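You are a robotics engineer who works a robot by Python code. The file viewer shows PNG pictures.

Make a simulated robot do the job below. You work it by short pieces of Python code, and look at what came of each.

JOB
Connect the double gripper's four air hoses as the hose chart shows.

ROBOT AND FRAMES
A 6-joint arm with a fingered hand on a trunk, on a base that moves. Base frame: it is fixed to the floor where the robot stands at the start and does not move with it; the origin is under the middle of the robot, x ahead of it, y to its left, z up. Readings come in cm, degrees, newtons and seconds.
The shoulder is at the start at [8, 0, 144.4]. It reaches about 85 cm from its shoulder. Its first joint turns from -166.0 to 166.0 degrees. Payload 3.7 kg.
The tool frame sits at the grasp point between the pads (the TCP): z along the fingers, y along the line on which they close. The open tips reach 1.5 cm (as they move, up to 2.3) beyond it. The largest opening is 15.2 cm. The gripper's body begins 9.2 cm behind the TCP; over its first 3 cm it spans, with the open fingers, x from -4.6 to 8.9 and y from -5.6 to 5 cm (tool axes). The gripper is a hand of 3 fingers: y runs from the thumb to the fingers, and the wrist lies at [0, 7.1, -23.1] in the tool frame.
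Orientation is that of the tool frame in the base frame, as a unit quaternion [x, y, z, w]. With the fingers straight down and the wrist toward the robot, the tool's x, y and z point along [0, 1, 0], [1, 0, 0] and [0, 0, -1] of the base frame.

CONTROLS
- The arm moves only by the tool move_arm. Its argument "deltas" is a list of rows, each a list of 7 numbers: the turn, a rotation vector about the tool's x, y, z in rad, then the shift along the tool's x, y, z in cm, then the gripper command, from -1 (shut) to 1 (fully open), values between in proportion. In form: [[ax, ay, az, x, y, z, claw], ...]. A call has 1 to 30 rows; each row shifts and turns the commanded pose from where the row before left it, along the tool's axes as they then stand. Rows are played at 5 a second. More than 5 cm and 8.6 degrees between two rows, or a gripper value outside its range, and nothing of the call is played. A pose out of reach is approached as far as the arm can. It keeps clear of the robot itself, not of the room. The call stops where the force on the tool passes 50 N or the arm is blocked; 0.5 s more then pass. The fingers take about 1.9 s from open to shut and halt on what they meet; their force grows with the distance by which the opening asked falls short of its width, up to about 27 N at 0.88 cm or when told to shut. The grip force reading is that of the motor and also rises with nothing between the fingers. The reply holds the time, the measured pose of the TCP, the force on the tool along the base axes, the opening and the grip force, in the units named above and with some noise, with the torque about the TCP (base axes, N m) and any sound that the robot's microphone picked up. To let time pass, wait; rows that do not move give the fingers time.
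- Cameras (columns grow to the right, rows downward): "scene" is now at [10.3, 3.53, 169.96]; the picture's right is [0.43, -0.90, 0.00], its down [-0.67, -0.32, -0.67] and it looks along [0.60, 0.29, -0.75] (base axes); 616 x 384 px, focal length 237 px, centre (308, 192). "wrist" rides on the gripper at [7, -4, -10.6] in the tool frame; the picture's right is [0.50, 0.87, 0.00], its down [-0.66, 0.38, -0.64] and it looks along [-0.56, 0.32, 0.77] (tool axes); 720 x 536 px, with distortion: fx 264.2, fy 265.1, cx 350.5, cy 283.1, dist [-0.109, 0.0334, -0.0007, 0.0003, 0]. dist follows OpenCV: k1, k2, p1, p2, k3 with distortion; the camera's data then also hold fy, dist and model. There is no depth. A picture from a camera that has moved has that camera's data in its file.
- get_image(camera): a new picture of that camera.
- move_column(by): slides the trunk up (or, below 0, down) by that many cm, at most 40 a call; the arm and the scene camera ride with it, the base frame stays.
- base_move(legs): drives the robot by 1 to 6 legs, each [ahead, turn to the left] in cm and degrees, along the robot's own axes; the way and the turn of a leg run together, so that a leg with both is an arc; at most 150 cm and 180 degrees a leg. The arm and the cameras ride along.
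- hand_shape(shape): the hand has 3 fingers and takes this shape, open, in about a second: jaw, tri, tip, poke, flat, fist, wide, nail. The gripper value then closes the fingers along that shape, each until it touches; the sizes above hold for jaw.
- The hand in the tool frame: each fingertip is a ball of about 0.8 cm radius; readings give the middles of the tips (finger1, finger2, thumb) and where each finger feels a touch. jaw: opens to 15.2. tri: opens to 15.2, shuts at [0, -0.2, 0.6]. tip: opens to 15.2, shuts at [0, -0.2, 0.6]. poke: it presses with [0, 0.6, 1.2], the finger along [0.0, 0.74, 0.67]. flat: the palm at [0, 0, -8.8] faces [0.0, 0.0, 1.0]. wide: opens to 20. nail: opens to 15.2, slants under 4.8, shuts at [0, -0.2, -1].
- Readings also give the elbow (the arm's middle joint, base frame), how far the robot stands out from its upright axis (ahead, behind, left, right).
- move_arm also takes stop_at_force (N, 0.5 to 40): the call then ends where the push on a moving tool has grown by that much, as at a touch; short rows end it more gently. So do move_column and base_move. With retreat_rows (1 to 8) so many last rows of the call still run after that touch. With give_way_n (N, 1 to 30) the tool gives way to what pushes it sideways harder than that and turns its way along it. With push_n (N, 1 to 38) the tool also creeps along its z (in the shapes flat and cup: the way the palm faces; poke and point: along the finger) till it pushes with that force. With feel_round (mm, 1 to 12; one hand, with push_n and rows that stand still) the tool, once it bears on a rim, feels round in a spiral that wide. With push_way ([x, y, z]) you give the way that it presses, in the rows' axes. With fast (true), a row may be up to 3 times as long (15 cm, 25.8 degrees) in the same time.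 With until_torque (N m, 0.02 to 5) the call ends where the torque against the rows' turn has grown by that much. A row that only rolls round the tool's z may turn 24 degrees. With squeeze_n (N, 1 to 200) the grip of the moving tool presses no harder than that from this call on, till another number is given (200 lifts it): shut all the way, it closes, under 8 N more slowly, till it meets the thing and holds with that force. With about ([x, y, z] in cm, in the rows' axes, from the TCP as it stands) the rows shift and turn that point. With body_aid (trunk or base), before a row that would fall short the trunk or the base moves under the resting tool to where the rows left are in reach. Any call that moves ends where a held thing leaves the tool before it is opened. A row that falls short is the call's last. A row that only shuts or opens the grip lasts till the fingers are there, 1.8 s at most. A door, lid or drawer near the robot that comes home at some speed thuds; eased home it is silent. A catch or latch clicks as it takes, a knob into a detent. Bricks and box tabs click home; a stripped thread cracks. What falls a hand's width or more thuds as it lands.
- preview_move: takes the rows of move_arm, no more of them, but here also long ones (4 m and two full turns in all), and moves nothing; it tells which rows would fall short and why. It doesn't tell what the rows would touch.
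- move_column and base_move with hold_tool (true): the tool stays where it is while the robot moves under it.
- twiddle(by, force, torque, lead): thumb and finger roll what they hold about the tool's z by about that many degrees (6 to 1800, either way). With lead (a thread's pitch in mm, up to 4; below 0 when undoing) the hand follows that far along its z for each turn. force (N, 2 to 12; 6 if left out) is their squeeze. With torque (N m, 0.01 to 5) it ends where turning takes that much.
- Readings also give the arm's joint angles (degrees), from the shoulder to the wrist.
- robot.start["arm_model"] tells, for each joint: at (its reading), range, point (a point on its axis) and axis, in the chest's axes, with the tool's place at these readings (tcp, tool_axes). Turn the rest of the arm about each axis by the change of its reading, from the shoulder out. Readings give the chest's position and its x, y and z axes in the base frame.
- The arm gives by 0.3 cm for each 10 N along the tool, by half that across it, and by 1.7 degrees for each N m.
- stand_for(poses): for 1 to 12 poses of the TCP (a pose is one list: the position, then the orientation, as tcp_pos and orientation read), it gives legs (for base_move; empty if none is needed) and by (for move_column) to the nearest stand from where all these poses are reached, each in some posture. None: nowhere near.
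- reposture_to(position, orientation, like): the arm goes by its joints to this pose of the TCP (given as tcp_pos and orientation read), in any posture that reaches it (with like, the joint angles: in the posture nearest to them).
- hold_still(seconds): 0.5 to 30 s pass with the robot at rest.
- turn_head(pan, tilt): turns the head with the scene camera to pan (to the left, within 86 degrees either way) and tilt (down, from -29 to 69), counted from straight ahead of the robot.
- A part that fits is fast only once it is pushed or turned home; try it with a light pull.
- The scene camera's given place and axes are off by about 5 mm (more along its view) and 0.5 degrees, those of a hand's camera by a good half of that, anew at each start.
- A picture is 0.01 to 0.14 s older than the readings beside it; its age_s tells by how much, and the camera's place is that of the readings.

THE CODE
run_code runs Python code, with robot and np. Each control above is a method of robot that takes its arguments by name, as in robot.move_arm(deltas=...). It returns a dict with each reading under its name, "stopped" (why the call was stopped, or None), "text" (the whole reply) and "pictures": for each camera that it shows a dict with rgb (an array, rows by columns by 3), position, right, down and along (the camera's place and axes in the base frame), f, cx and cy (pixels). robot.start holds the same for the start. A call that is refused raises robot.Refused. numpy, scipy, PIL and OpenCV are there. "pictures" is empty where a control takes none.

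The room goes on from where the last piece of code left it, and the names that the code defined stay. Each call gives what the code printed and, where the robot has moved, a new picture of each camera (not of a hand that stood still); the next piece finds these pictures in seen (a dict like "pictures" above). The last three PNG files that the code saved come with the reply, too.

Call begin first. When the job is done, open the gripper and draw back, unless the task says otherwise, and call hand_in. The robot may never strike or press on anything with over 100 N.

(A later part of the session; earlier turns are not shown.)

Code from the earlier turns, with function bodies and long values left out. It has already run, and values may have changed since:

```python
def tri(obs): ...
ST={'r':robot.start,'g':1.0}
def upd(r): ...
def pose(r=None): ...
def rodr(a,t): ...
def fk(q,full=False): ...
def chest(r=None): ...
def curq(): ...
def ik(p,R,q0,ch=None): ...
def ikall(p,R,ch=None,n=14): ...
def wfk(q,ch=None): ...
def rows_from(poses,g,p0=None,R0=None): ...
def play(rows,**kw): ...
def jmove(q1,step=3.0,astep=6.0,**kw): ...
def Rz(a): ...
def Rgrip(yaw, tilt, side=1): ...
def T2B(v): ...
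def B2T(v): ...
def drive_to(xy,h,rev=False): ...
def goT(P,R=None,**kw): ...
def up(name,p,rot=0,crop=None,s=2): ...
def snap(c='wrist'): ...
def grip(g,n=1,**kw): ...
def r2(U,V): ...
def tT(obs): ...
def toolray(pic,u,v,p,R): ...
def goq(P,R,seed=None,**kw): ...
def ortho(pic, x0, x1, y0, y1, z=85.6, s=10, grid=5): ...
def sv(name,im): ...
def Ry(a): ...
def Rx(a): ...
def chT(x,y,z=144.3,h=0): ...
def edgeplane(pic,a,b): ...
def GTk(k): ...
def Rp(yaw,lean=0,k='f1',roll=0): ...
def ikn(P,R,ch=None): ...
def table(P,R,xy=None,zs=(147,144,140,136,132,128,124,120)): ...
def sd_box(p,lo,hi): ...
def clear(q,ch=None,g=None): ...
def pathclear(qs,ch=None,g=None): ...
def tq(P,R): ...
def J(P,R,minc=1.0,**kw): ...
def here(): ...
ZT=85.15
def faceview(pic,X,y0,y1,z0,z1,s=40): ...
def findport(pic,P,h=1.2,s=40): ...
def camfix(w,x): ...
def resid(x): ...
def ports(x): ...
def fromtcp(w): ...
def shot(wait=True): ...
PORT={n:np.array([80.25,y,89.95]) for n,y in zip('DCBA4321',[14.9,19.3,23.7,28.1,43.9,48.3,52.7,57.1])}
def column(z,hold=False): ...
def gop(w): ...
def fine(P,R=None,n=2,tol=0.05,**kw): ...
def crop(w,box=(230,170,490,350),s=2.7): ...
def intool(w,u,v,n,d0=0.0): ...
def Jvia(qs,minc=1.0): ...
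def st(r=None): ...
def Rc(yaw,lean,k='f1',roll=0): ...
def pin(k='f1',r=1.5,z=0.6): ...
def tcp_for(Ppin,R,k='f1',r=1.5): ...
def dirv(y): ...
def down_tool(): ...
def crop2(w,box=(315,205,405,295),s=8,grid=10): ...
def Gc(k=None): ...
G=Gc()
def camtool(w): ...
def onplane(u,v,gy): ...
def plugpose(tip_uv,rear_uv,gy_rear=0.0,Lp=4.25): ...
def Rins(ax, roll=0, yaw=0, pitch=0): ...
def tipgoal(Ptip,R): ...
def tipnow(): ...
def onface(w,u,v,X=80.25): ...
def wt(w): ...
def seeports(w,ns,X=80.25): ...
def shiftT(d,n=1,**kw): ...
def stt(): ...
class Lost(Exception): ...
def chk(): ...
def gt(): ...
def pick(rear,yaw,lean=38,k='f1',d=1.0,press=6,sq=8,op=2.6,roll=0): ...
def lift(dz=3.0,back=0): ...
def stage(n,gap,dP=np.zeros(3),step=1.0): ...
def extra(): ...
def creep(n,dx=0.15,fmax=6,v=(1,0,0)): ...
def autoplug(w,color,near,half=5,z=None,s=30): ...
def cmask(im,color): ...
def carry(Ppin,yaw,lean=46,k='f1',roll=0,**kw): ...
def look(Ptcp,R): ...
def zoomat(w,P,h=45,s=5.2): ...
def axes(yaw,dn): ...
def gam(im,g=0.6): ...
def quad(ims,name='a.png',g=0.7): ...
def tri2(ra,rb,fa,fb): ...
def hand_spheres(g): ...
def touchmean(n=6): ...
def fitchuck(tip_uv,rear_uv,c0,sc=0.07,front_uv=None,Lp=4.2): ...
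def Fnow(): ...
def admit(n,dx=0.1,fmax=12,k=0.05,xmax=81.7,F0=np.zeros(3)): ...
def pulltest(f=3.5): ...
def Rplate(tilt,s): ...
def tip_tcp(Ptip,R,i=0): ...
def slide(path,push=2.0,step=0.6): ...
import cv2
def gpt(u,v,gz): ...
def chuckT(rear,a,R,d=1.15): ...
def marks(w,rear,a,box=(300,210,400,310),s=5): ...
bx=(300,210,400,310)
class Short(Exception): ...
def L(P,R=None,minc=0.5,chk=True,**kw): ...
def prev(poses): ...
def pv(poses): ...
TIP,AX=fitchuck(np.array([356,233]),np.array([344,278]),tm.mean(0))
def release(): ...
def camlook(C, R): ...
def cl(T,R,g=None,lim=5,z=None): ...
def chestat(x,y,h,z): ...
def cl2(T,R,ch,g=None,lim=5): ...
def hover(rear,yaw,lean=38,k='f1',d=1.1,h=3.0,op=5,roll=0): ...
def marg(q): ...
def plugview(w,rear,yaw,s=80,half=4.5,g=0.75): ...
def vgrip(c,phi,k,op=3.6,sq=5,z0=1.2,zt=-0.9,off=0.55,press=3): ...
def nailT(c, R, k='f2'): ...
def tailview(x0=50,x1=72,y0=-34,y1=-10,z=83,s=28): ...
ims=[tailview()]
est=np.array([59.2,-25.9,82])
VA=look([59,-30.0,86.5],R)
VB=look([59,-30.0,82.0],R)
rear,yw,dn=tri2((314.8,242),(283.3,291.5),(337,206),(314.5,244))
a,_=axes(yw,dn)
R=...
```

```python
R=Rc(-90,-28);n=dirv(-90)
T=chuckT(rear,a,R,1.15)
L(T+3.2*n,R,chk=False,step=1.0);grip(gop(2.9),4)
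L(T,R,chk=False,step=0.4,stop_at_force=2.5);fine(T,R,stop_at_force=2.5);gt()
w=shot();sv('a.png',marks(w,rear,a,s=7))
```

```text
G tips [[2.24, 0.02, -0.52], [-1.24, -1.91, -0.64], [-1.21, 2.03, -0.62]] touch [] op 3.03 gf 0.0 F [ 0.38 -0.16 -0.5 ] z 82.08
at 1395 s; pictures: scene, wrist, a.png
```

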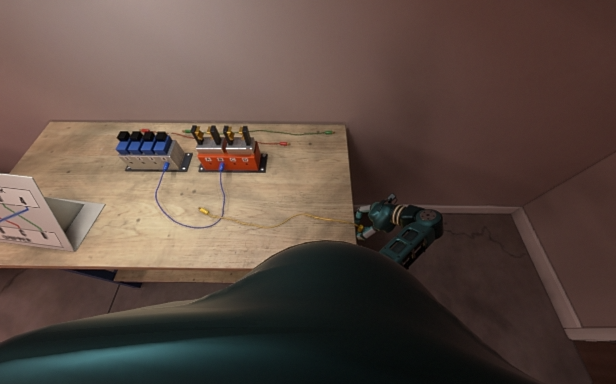

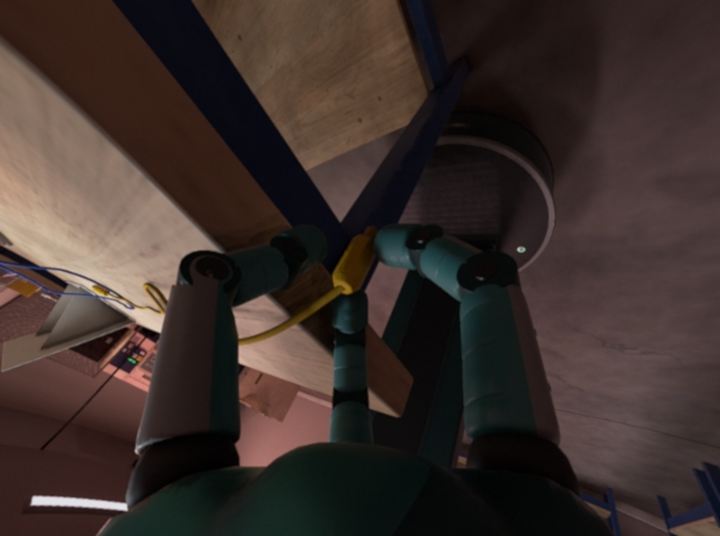

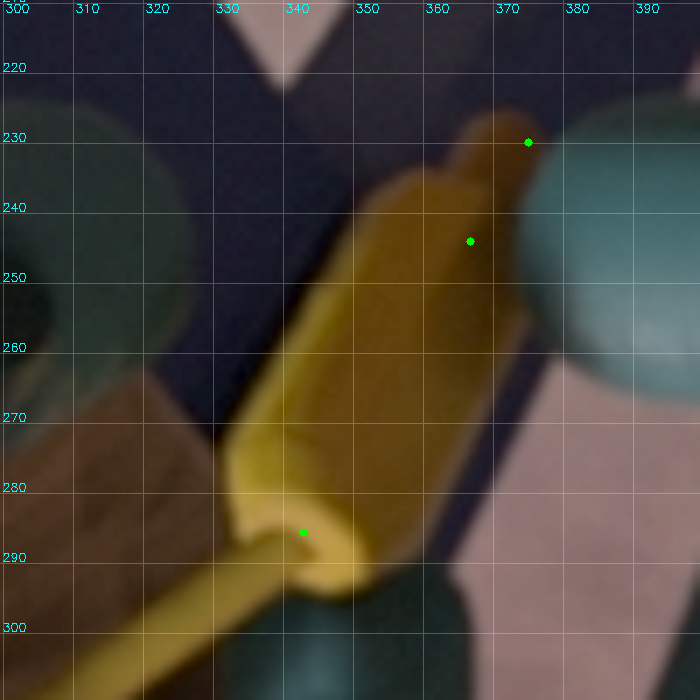

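```python
def closechuck():
    grip(gop(2.0),4);gt();ims=[crop2(shot(),bx,5)]
    grip(-1,6,squeeze_n=7);gt();ims.append(crop2(shot(),bx,5))
    return ims
ims=closechuck();quad(ims)
```

```text
G tips [[1.61, -0.03, -0.59], [-0.86, -1.35, -0.48], [-0.83, 1.37, -0.52]] touch [[0.93, 0.18, -0.74], None, [-0.37, 0.91, -0.55]] op 1.94 gf 1.9 F [-0.05 -0.07  0.17] z 82.07
  G tips [[1.45, 0.06, -0.51], [-0.57, -0.94, -0.37], [-0.67, 1.3, -0.5]] touch [[0.91, 0.1, -0.62], [-0.26, -0.33, -0.31], [-0.32, 0.82, -0.5]] op 1.68 gf 4.9 F [-0.01 -0.12  0.01] z 82.07
at 1400 s; pictures: scene, wrist, a.png
```

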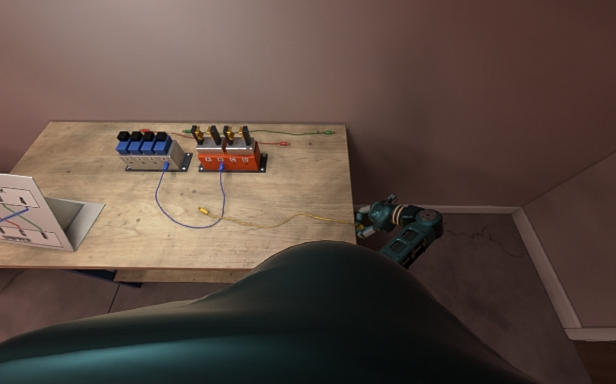

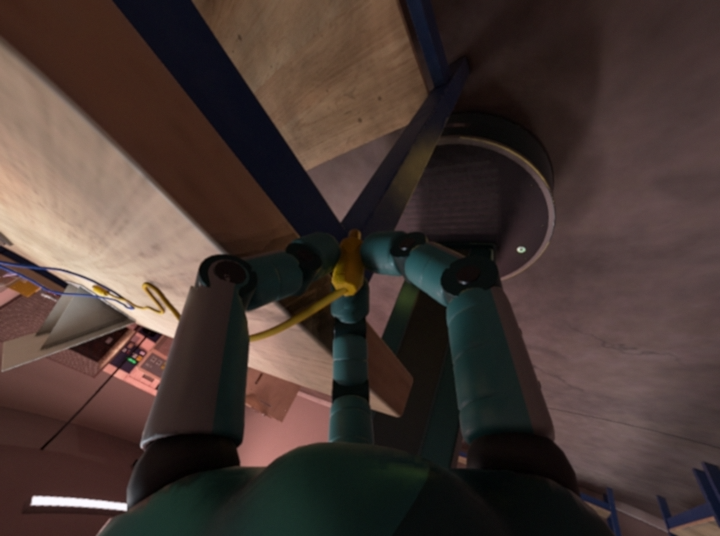

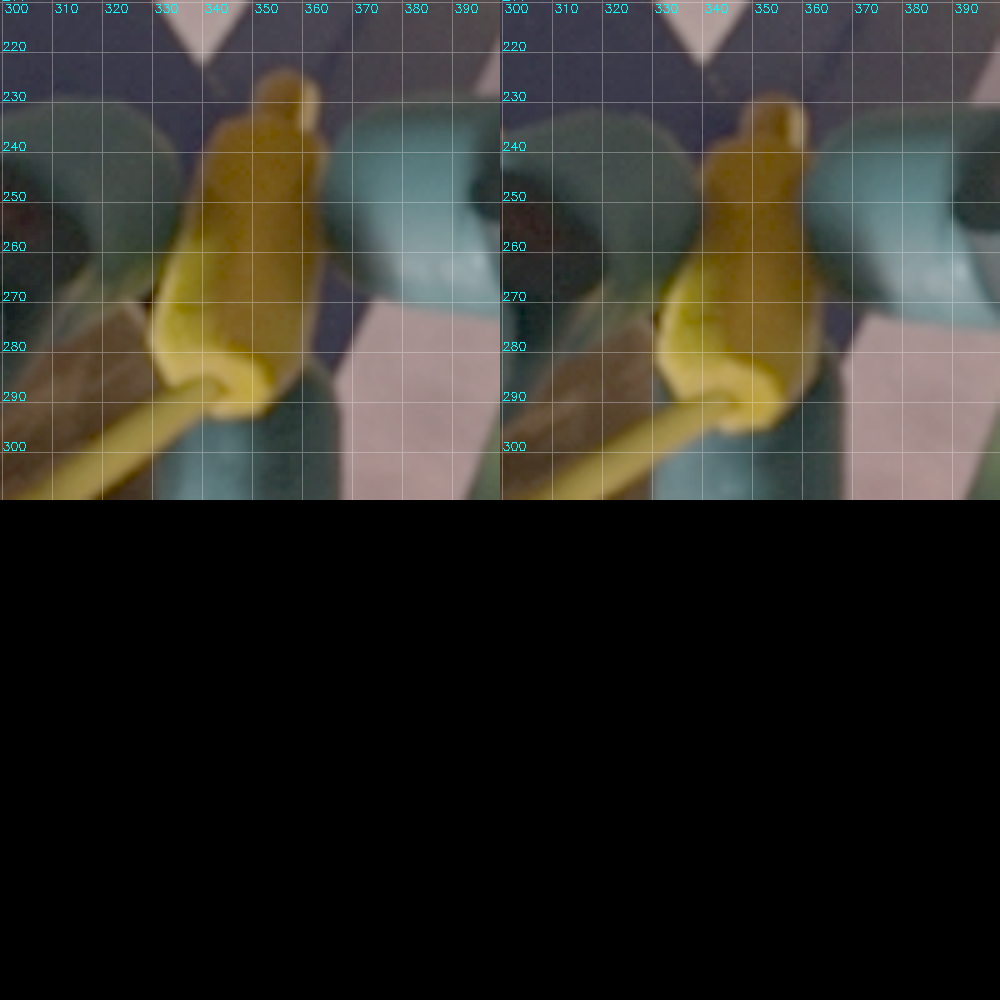

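```python
grip(-1,3,squeeze_n=14);gt()
grip(-1,3,squeeze_n=22);gt();w=shot()
tm=touchmean(4);print(tm,tm.mean(0))
sv('a.png',crop2(w,(310,215,390,305),10))
```

```text
G tips [[1.33, -0.01, -0.48], [-0.53, -0.91, -0.38], [-0.65, 1.19, -0.54]] touch [[0.83, 0.05, -0.52], [-0.25, -0.35, -0.28], [-0.4, 0.9, -0.55]] op 1.65 gf 9.7 F [-0.06 -0.15  0.17] z 82.07
  G tips [[1.33, -0.01, -0.48], [-0.45, -0.9, -0.32], [-0.65, 1.19, -0.54]] touch [[0.83, 0.09, -0.61], [-0.27, -0.37, -0.33], [-0.37, 0.86, -0.52]] op 1.53 gf 15.1 F [-0.1   0.3   0.25] z 82.07
[[ 0.84  0.17 -0.64]
 [-0.27 -0.35 -0.32]
 [-0.34  0.81 -0.52]] [ 0.07  0.21 -0.49]
at 1404 s; pictures: scene, wrist, a.png
```

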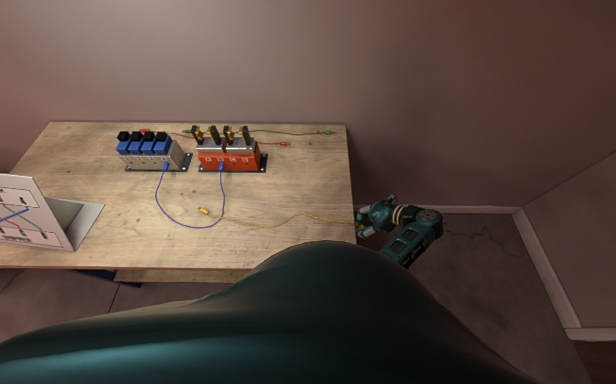

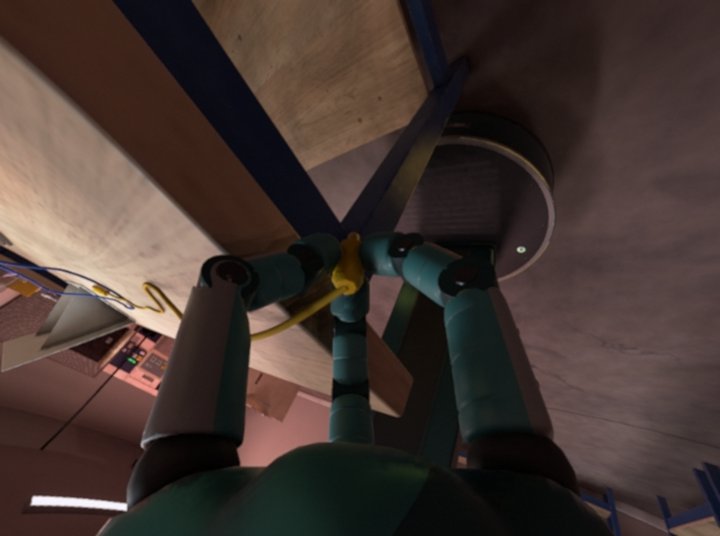

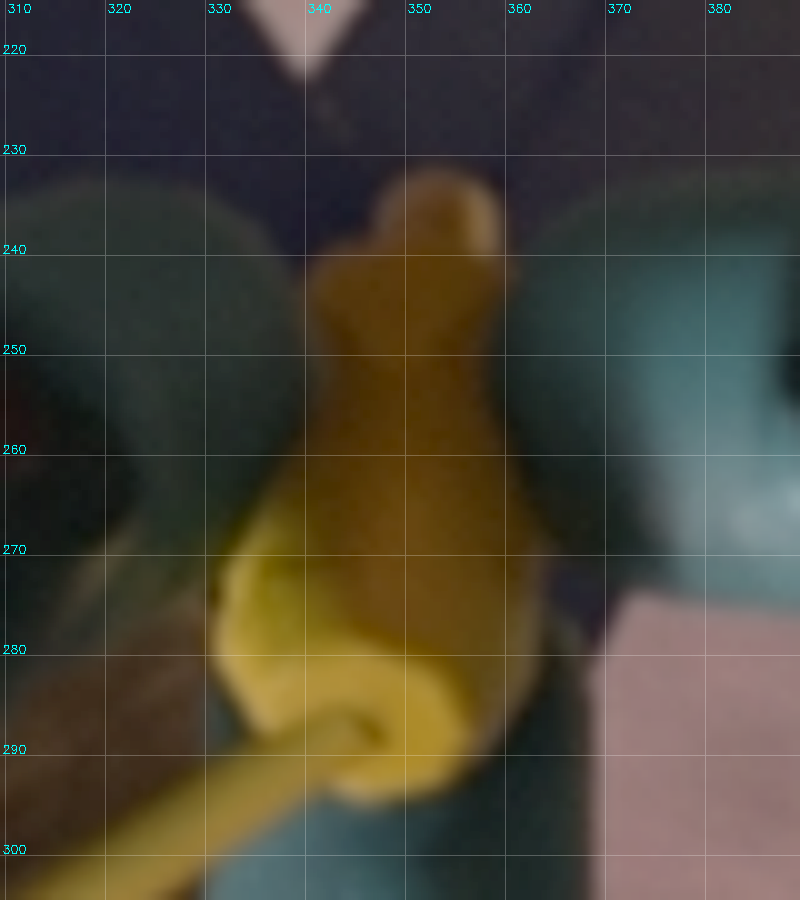

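```python
def fitreport(tip_uv,rear_uv,tm,Lp=4.2):
    global TIP,AX
    TIP,AX=fitchuck(np.array(tip_uv),np.array(rear_uv),tm.mean(0),Lp=Lp)
    ft=np.array(ST['r']['fingertips'])
    print('finger front beyond sleeve front:',(ft-(TIP-1.25*AX))@AX+0.8)
fitreport([353.5,235.5],[345.7,286.5],tm,4.3)
```

```text
tip [ 0.39  0.21 -3.14] rear [-0.1   0.19  1.14] theta 83.4 yaw 0.3 res [-0.04 -0.01 -0.06 -0.01  0.19 -0.14] sd [0.05 0.06 0.01 0.01 0.09]
finger front beyond sleeve front: [-0.48 -0.85 -0.64]
at 1404 s; pictures: none, as the robot has not moved
```

```python
grip(gop(2.6),4)
p,Rn=pose();d=B2T(Rn@G.T@np.array([0.15,0.15,0]));d[2]=0.33;print(d)
fine(here()+d,None,n=2,tol=0.04);upd(robot.hold_still(seconds=0.5))
ims=[crop2(shot(),bx,5)]+closechuck()
grip(-1,3,squeeze_n=14);gt()
grip(-1,3,squeeze_n=22);gt();w=shot()
tm=touchmean(4);print(tm,tm.mean(0))
ims.append(crop2(w,bx,5));quad(ims)
```

```text
[ 0.15 -0.13  0.33]
  G tips [[1.43, 0.09, -0.51], [-0.76, -1.37, -0.46], [-0.82, 1.42, -0.48]] touch [[0.69, -0.02, -0.6], None, None] op 1.92 gf 1.1 F [-0.2   0.01  0.11] z 82.64
  G tips [[1.34, -0.01, -0.63], [-0.59, -1.07, -0.68], [-0.68, 1.13, -0.52]] touch [[0.82, 0.07, -0.58], [-0.26, -0.6, -0.6], [-0.2, 0.69, -0.55]] op 1.1 gf 6.7 F [ 0.1  -0.04  0.13] z 82.64
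  G tips [[1.34, -0.01, -0.63], [-0.55, -1.05, -0.56], [-0.56, 1.07, -0.42]] touch [[0.81, 0.02, -0.62], [-0.23, -0.6, -0.5], [-0.13, 0.74, -0.56]] op 1.18 gf 14.3 F [-0.37 -0.1   0.19] z 82.64
  G tips [[1.4, -0.04, -0.51], [-0.56, -1.04, -0.46], [-0.59, 0.9, -0.54]] touch [[0.78, 0.02, -0.59], [-0.18, -0.61, -0.47], [-0.09, 0.62, -0.49]] op 1.19 gf 21.7 F [-0.06  0.11 -0.01] z 82.64
[[ 0.81  0.   -0.6 ]
 [-0.24 -0.61 -0.52]
 [-0.08  0.62 -0.5 ]] [ 0.16  0.01 -0.54]
at 1417 s; pictures: scene, wrist, a.png
```

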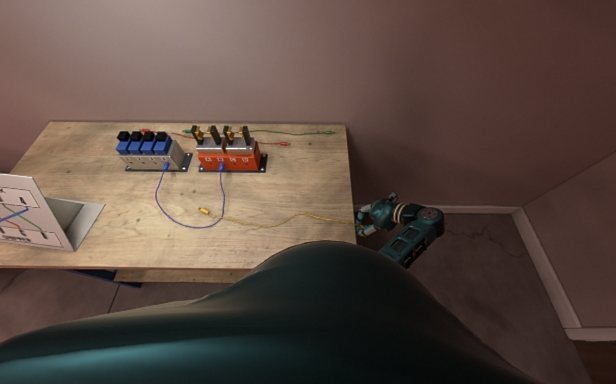

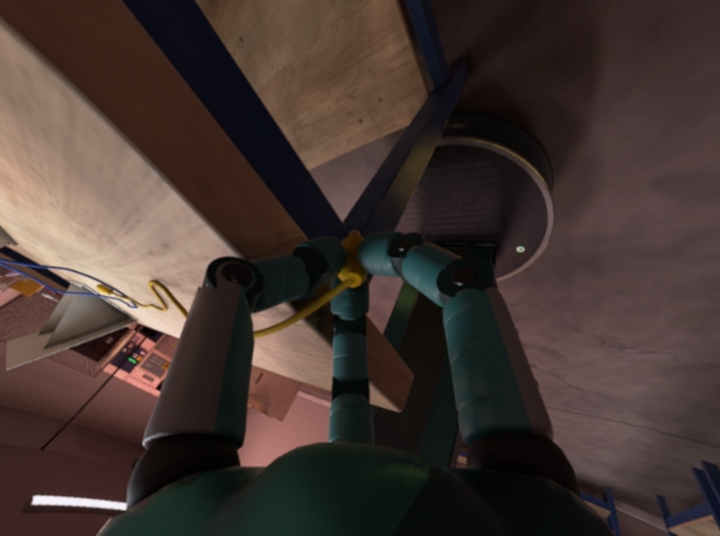

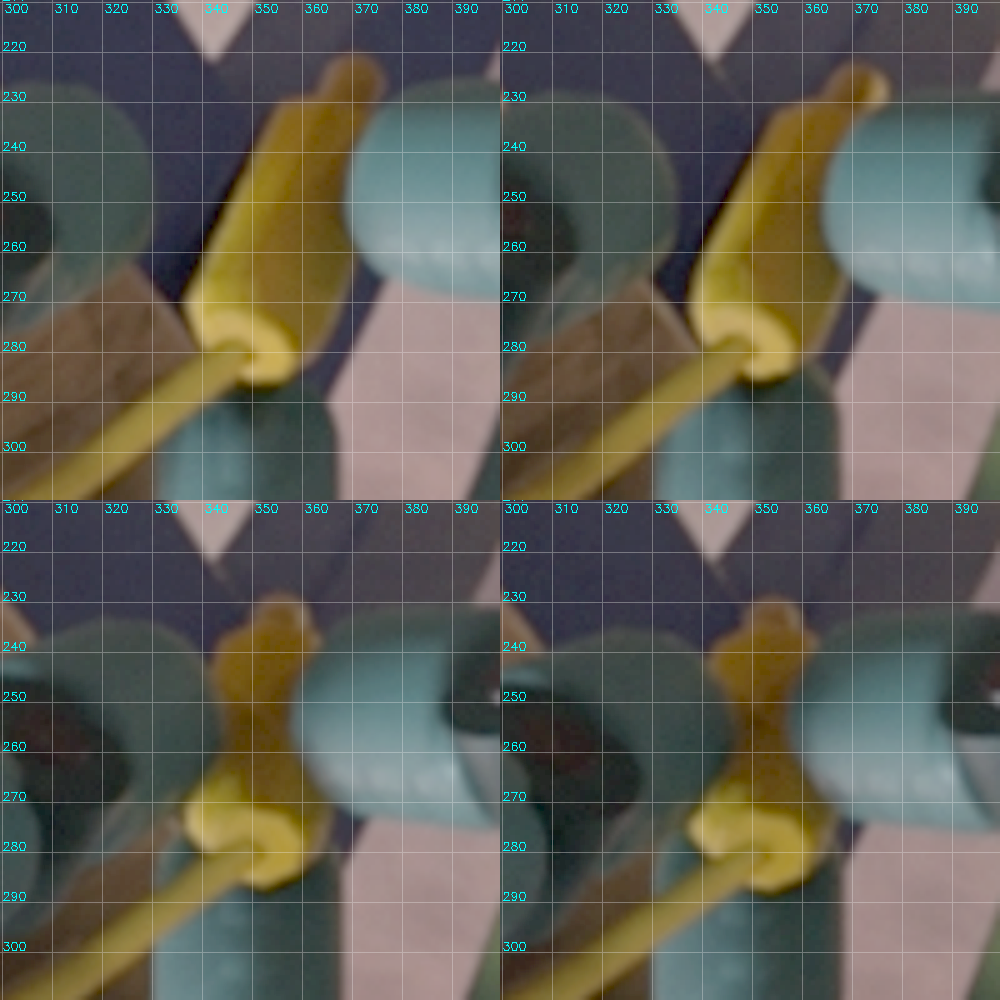

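```python
fitreport([354,234],[351.5,279.5],tm,4.3)
RI=Rins(AX)
path=[([59,-30,87],-90,-10),([60,-42,93],-90,15),([68,-35,100],-70,45),([72,-15,100],-40,65),([72,8,99],-15,78)]
for P,y,l in path: print(P,cl(P,Rc(y,l)),table(P,Rc(y,l),zs=(147,140,136)))
T=tipgoal(PORT['A']+[1.25,0,0],RI);print(cl(T,RI),table(T,RI))
```

```text
tip [ 0.31 -0.01 -3.74] rear [0.11 0.01 0.56] theta 87.4 yaw -0.3 res [-0.   -0.   -0.01 -0.    0.02 -0.01] sd [0.04 0.06 0.01 0.01 0.1 ]
finger front beyond sleeve front: [-1.12 -1.26 -1.19]
[59, -30, 87] m13 [  38.   16.   95.   47. -102.  120.]{} 147:32(e68) 140:21(e86) 136:15(e93)
[60, -42, 93] m13 [  39.   23.  100.   30. -102.  110.]{} 147:34(e80) 140:22(e93) 136:15(e98)
[68, -35, 100] m19 [ 16.  17. 118.  10. -96.  95.]{} 147:33(e101) 140:30(e112) 136:22(e116)
[72, -15, 100] m21 [-14.  -0. 126.   0. -74.  84.]{} 147:17(e104) 140:19(e117) 136:22(e124)
[72, 8, 99] m21 [-46.  -1. 113. -14. -52.  89.]{} 147:20(e87) 140:20(e103) 136:20(e111)
m29 [-57.  26.  46. -71. -11. 143.]{'table': 0.3, 'grip': 1.0, 'gripjaw': 3.3, 'apron': 4.0} 147:- 144:- 140:- 136:3(e39) 132:35(e57) 128:34(e69) 124:34(e78) 120:34(e85)
at 1417 s; pictures: none, as the robot has not moved
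```

```python
RI=Rins(AX,pitch=2)
for z in (134,130,126,122):
    print(z,cl(tipgoal(PORT['A']+[1.25,0,0],RI),RI,z=z),cl(tipgoal(PORT['A']+[-4,0,3],RI),RI,z=z))
L(path[0][0],Rc(*path[0][1:]),chk=False,step=1.0,astep=4);chk()
column(141,hold=True);chk()
res=pv([(P,Rc(y,l)) for P,y,l in path[1:]]);print(res)
ims=[]
if res=='OK':
  for P,y,l in path[1:]:
    L(P,Rc(y,l),step=1.2,astep=4);chk();ims.append(cv2.resize(shot(False)['rgb'],None,fx=0.8,fy=0.8))
  quad(ims);gt()
```

```text
134 m36 [-57.  25.  52. -44. -14. 116.]{'table': 0.9, 'grip': 1.0, 'gripjaw': 3.2, 'apron': 4.5} m28 [-62.  16.  73. -35. -27. 107.]{'table': 3.9}
130 m34 [-57.  22.  65. -25. -23.  97.]{'table': 0.9, 'grip': 1.0, 'gripjaw': 3.2, 'apron': 4.5} m28 [-62.  16.  83. -27. -34.  98.]{'table': 3.9}
126 m34 [-57.  22.  75. -19. -31.  89.]{'table': 0.9, 'grip': 1.0, 'gripjaw': 3.2, 'apron': 4.5} m29 [-62.  16.  90. -22. -42.  92.]{'table': 3.9}
122 m34 [-57.  22.  83. -15. -39.  85.]{'table': 0.9, 'grip': 1.0, 'gripjaw': 3.2, 'apron': 4.5} m29 [-62.  18.  97. -20. -50.  88.]{'table': 3.0}
OK
  G tips [[1.39, -0.05, -0.58], [-0.54, -0.97, -0.46], [-0.59, 0.9, -0.54]] touch [[0.96, -0.0, -0.6], [-0.24, -0.57, -0.47], [-0.17, 0.57, -0.48]] op 1.17 gf 21.7 F [ 0.17 -0.23 -0.7 ] z 99.07
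at 1435 s; pictures: scene, wrist, a.png
```

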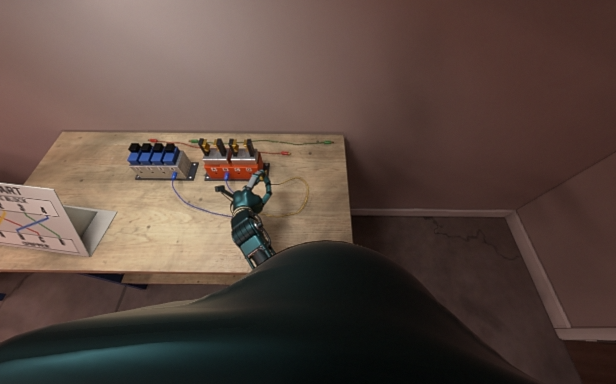

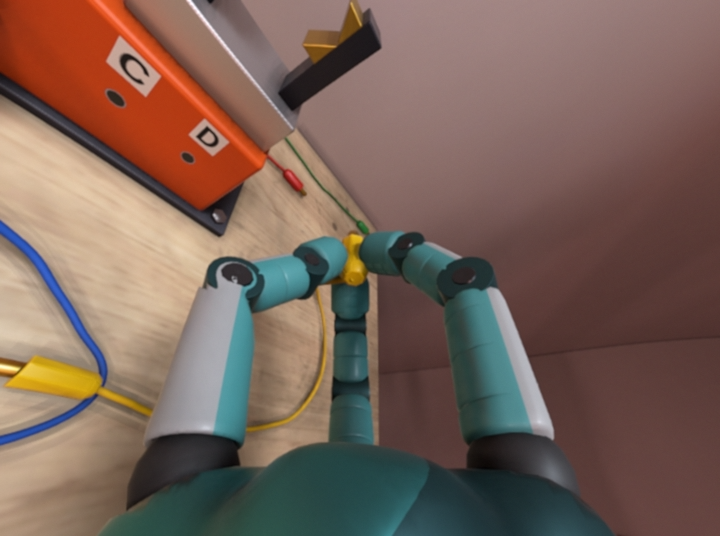

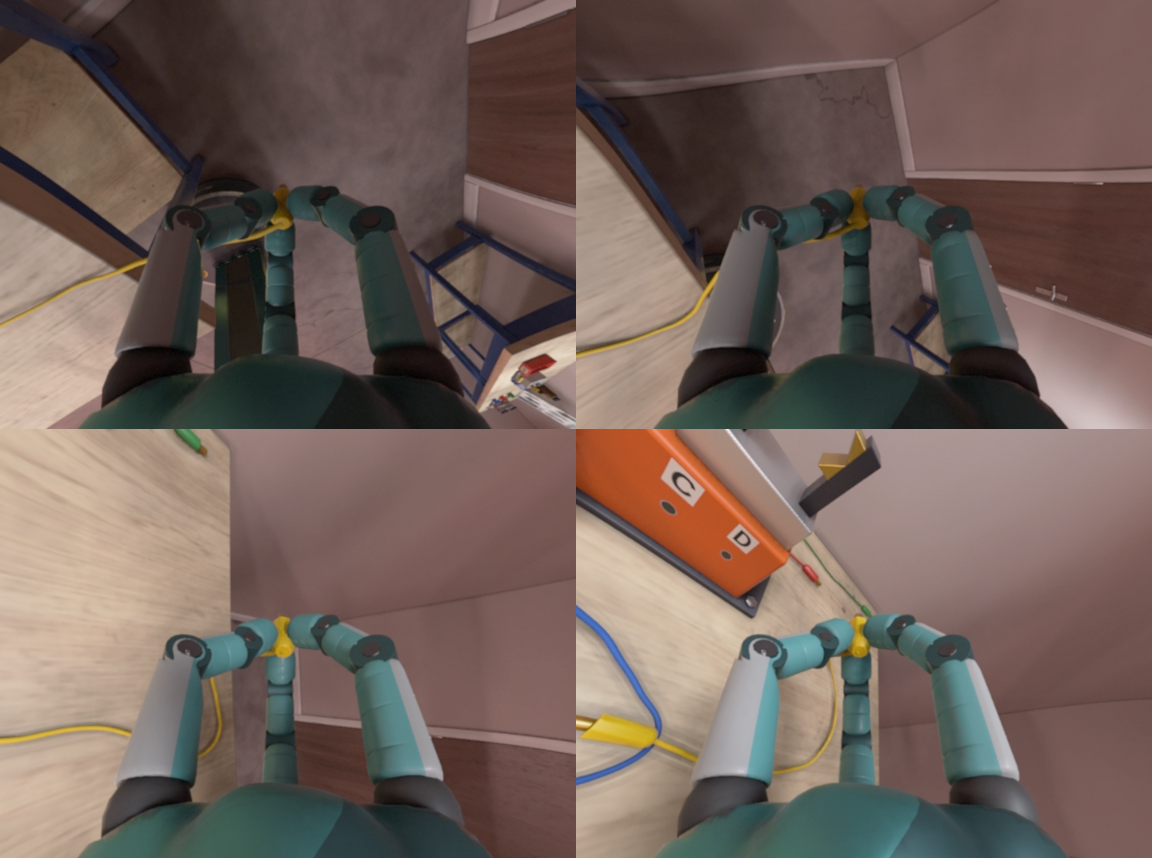

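```python
print(chest()[0])
for P,y,l in [([74,-5,115],-15,85),([76,-12,130],-20,95),([76,-20,143],-25,100),([62,-42,143],-50,100),([42,-56,143],-80,100),([36,-52,120],-85,85),([36,-45,102],-85,60),([42,-25,100],-70,50),([55,-8,100],-40,60)]:
    print(P,cl(P,Rc(y,l)),table(P,Rc(y,l),zs=(147,135)))
```

```text
[ 19.77  -5.07 140.68]
[74, -5, 115] m15 [-19.  -3. 132.  12. -64.  59.]{} 147:15(e122) 135:7(e140)
[76, -12, 130] m4 [ -8.  15. 143.  16. -83.  57.]{} 147:11(e136) 135:1(e146)
[76, -20, 143] m3 [   5.   39.  144.   23. -103.   61.]{} 147:4(e143) 135:3(e142)
[62, -42, 143] m-1 [  41.   38.  148.   35. -106.   64.]{} 147:-0(e147) 135:0(e146)
[42, -56, 143] m1 [  69.   38.  146.   33. -105.   63.]{} 147:1(e146) 135:2(e144)
[36, -52, 120] m1 [ 77.  -2. 146.  35. -84.  48.]{} 147:10(e137) 135:-5(e152)
[36, -45, 102] m11 [ 76. -17. 136.  34. -83.  49.]{} 147:13(e124) 135:2(e145)
[42, -25, 100] m-20 [ 27. -43. 150.  16. -67.  77.]{} 147:-21(e136) 135:-16(e162)
[55, -8, 100] m0 [-48. -27. 137. -24. -68. 120.]{} 147:-1(e124) 135:-1(e148)
at 1435 s; pictures: none, as the robot has not moved
```

```python
L([72,8,112],Rc(-10,80),step=1.5,astep=4);chk()
column(147);chk()
r=upd(robot.base_move(legs=[[-14,0]],hold_tool=True));print(r['stopped'],B2T(list(r['robot x, y, heading'][:2])+[0]),r['robot x, y, heading'][2]-9.2,here());chk()
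for P,y,l in [([70,10,130],0,85),([68,11,143],5,92),([68,11,148],5,95)]:
    print(P,cl(P,Rc(y,l)),pv([(P,Rc(y,l))]))
```

```text
None [ 5.06 -6.03  0.  ] -9.0 [ 72.06   7.79 118.27]
[70, 10, 130] m30 [-27.  24. 117.  18. -75.  57.]{} OK
[68, 11, 143] m20 [-26.  36. 127.  22. -91.  58.]{} OK
[68, 11, 148] m20 [-26.  42. 127.  22. -95.  59.]{} OK
at 1442 s; pictures: scene, wrist
```

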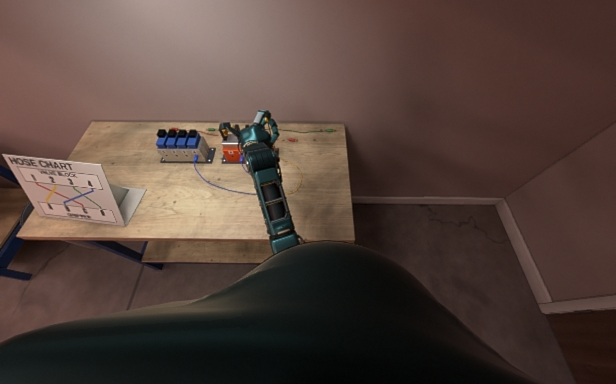

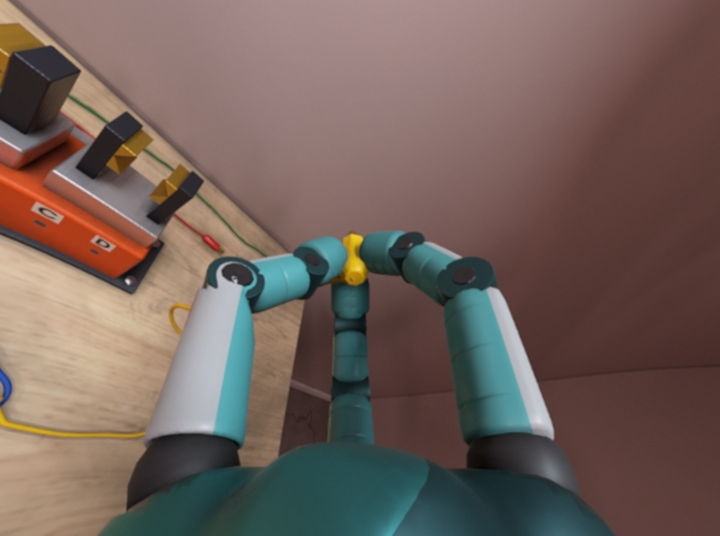

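```python
L([66,10,132],Rc(0,85),step=1.5,astep=4);chk();print(Fnow())
L([64,12,149],Rc(5,92),step=1.2,astep=4);chk();print(Fnow())
upd(robot.hold_still(seconds=1.5));gt()
s=snap('scene');sv('b.png',cv2.resize(s['rgb'][100:300,120:400],None,fx=4,fy=4,interpolation=cv2.INTER_CUBIC))
```

```text
[ 0.12 -0.53 -1.3 ]
[ 0.51  0.63 -1.2 ]
  G tips [[1.39, -0.05, -0.58], [-0.54, -0.97, -0.46], [-0.59, 0.9, -0.54]] touch [[0.94, -0.05, -0.59], [-0.19, -0.54, -0.54], [-0.25, 0.61, -0.48]] op 1.16 gf 21.8 F [ 0.04  0.   -0.37] z 148.80
at 1451 s; pictures: scene, wrist, b.png
```

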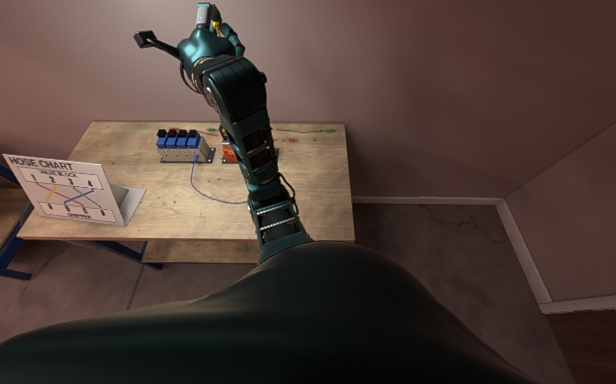

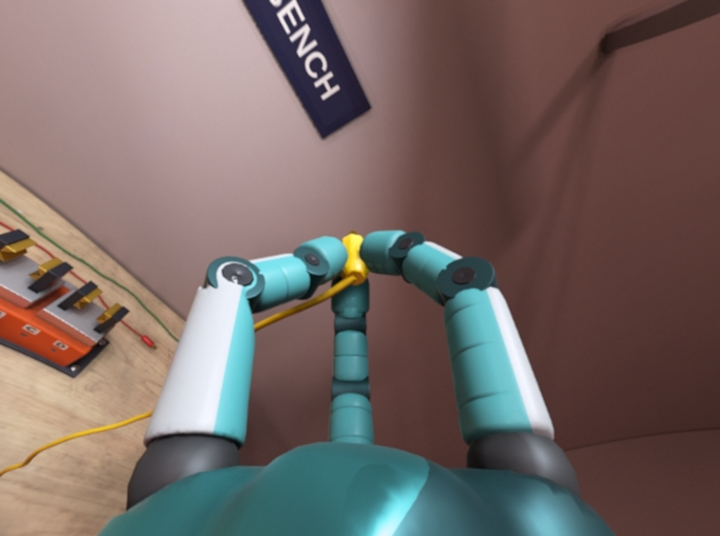

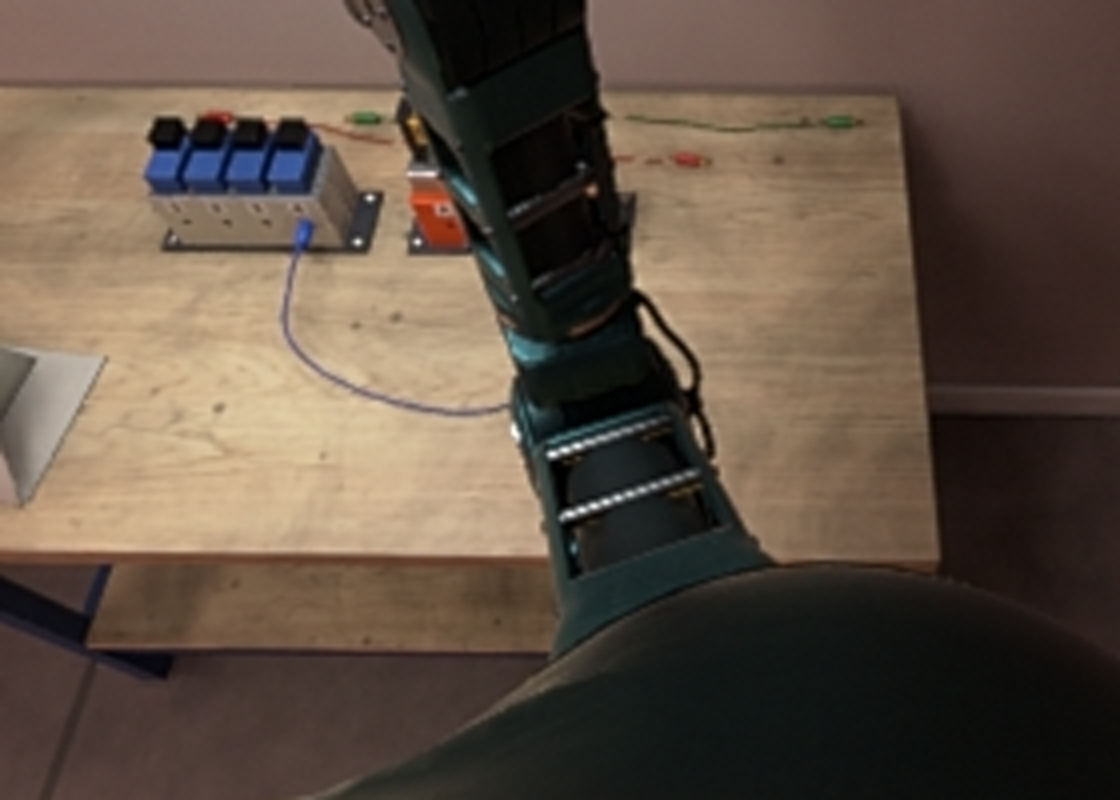

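```python
r=upd(robot.base_move(legs=[[-30,0]]));print(r['stopped'],B2T(list(r['robot x, y, heading'][:2])+[0]),r['robot x, y, heading'][2]-9.2,here());chk()
upd(robot.hold_still(seconds=1.0))
P,R=[33,22,108],Rc(0,84);print(cl(P,R),pv([(P,R)]))
L(P,R,step=2,astep=4);chk();gt()
upd(robot.turn_head(pan=0,tilt=50))
```

```text
None [-24.28  -1.31   0.  ] -9.0 [ 34.57  16.9  148.97]
m26 [-43.   5.  94.   5. -32.  65.]{} OK
  G tips [[1.39, 0.04, -0.59], [-0.54, -0.97, -0.46], [-0.55, 0.94, -0.41]] touch [[0.9, -0.06, -0.58], [-0.07, -0.5, -0.47], [-0.22, 0.65, -0.54]] op 1.11 gf 22.1 F [ 0.23  0.17 -1.3 ] z 107.95
at 1465 s; pictures: scene, wrist
```

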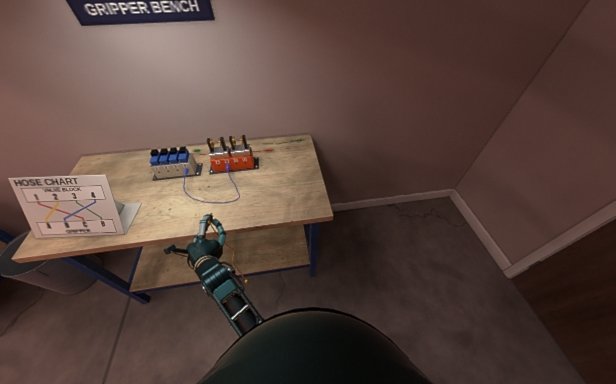

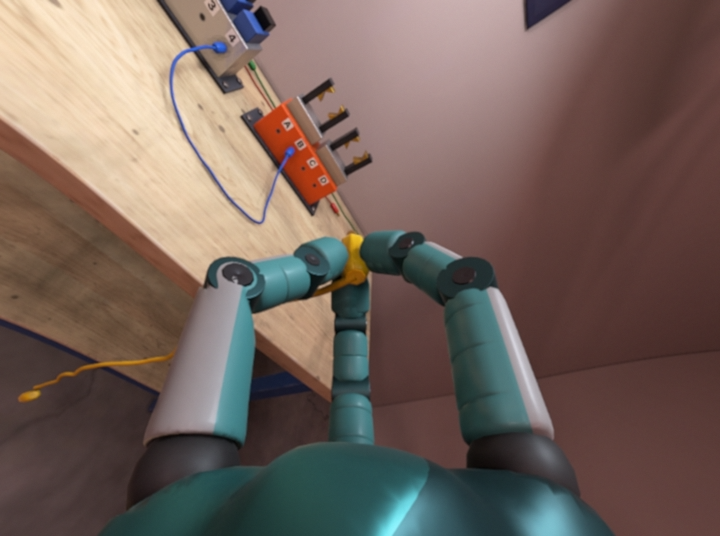

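```python
def basepos():
    r=ST['r'];return B2T(list(r['robot x, y, heading'][:2])+[0])[:2],r['robot x, y, heading'][2]-9.2
def hold_to(xy,h,rev=False):
    b,a=basepos();d=np.array(xy)-b;Lg=np.linalg.norm(d);be=np.degrees(np.arctan2(d[1],d[0]))
    if rev: be+=180;Lg=-Lg
    wv=lambda t:(t+180)%360-180
    r=upd(robot.base_move(legs=[[0,float(wv(be-a))],[float(Lg),0],[0,float(wv(h-be))]],hold_tool=True))
    print(r['stopped'],basepos(),here(),[l for l in r['text'].split('\n') if 'cut' in l]);chk()
L([33,26,102],Rc(0,84));chk()
hold_to([-17,38],0)
print(curq())
```

```text
None (array([-19.41,  37.99]), 4.100000000000001) [ 33.16  27.05 101.86] []
[ 43.2  -2.2  88.5  66.7 -77.4 -18.3]
at 1503 s; pictures: scene, wrist
```

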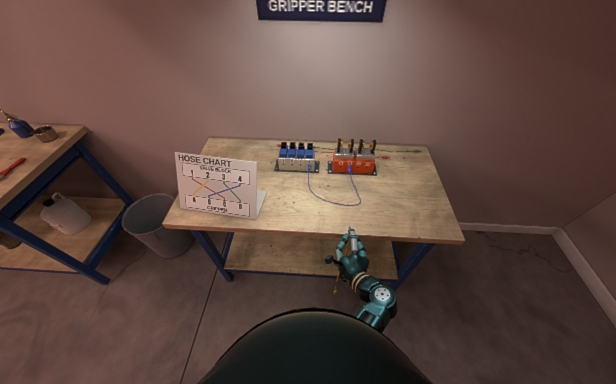

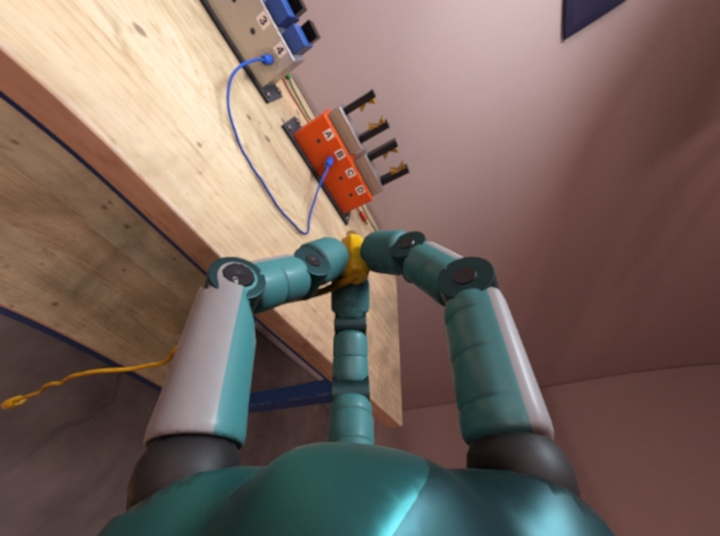

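```python
r=upd(robot.base_move(legs=[[0,-4],[37,0]]));print(r['stopped'],basepos(),here());chk()
w=shot();tm=touchmean(4);print(tm,tm.mean(0))
sv('a.png',crop2(w,(310,210,390,300),10))
```

```text
None (array([18.07, 37.51]), -0.09999999999999964) [ 69.54  23.63 101.93]
[[ 0.98  0.01 -0.59]
 [-0.16 -0.56 -0.48]
 [-0.18  0.49 -0.49]] [ 0.21 -0.02 -0.52]
at 1512 s; pictures: scene, wrist, a.png
```

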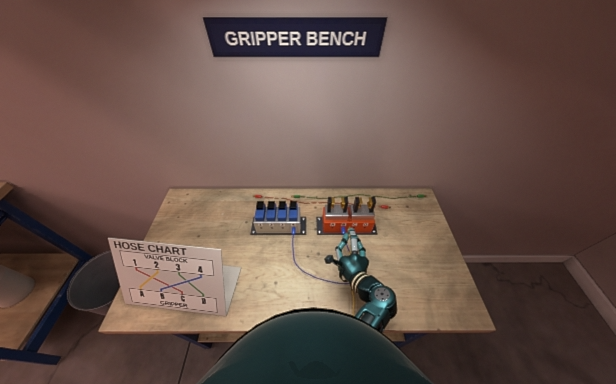

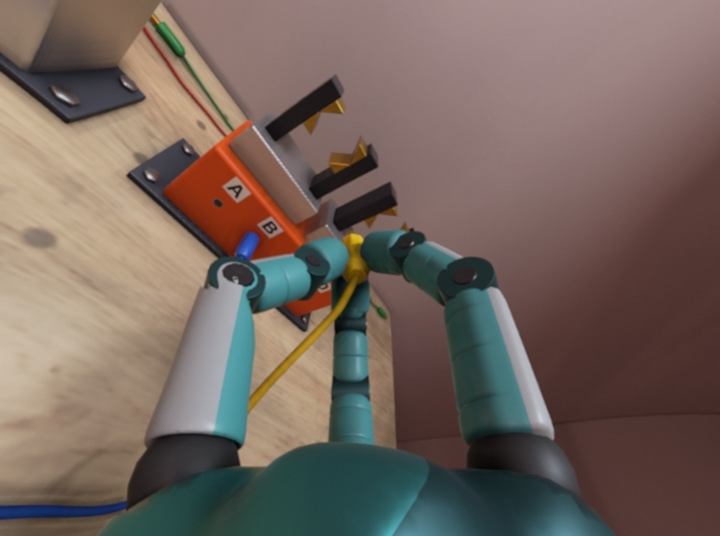

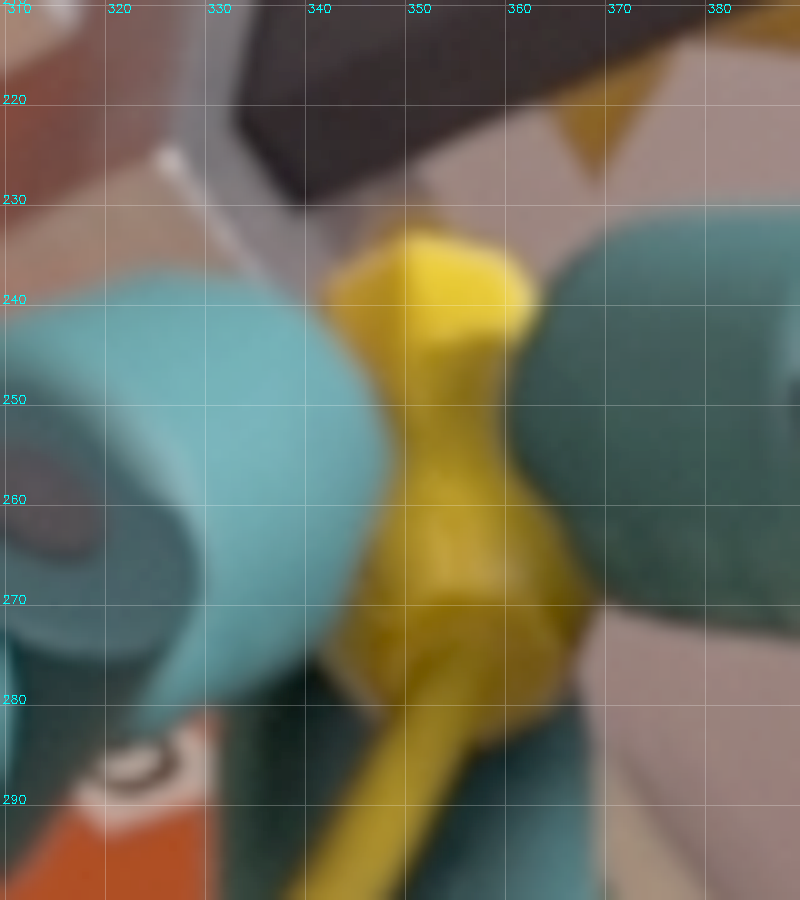

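```python
fitreport([351,233.5],[355.5,276.3],tm,4.3)
RI=Rins(AX);T=tipgoal(PORT['A']+[1.25,0,0],RI);print(cl(T,RI,z=138),table(T,RI))
```

```text
tip [ 0.11  0.01 -3.94] rear [ 0.29 -0.06  0.35] theta 92.4 yaw 0.9 res [-0.07  0.01 -0.23  0.02  0.62 -0.28] sd [0.04 0.06 0.01 0.01 0.1 ]
finger front beyond sleeve front: [-1.35 -1.41 -1.4 ]
m32 [ 29.   9.  60.  82. -60. -40.]{'table': -0.9, 'grip': 1.2, 'gripjaw': 3.6, 'apron': 2.7} 147:- 144:- 140:35(e51) 136:30(e67) 132:28(e80) 128:27(e90) 124:27(e98) 120:28(e106)
at 1512 s; pictures: none, as the robot has not moved
```

```python
column(141,hold=True);chk()
R=Rc(0,45);T=tipgoal([68,33,ZT+1.2],R);print(cl(T,R))
L(T+[0,0,3],R,step=1.5,astep=4);chk()
L(T,R,chk=False,step=1);chk()
L(T+[0,0,-1.3],R,chk=False,step=0.12,stop_at_force=2);stt()
ims=[crop2(shot(False),(320,215,390,295),7)]
creep(4,0.15,7,v=(-0.25,0,-0.97))
ims.append(crop2(shot(False),(320,215,390,295),7));quad(ims)
```

```text
m19 [ 23.  -4. 104.  40. -94.  28.]{'table': 2.4}
tip [67.98 33.08 85.07] F [-0.25 -0.26  0.9 ] op 1.11 gf 21.9 touch [[0.93, 0.54, 0.61], [-0.45, 0.39, 0.53], [0.14, -0.51, 0.51]]  ['stops so far: 1']
[67.83 32.98 84.91] F [-0.41  0.37  2.86] gf 21.9 [[1.1, -0.0, -0.6], [-0.1, -0.6, -0.5], [-0.1, 0.5, -0.4]] ['stops so far: 1']
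at 1527 s; pictures: scene, wrist, a.png
```

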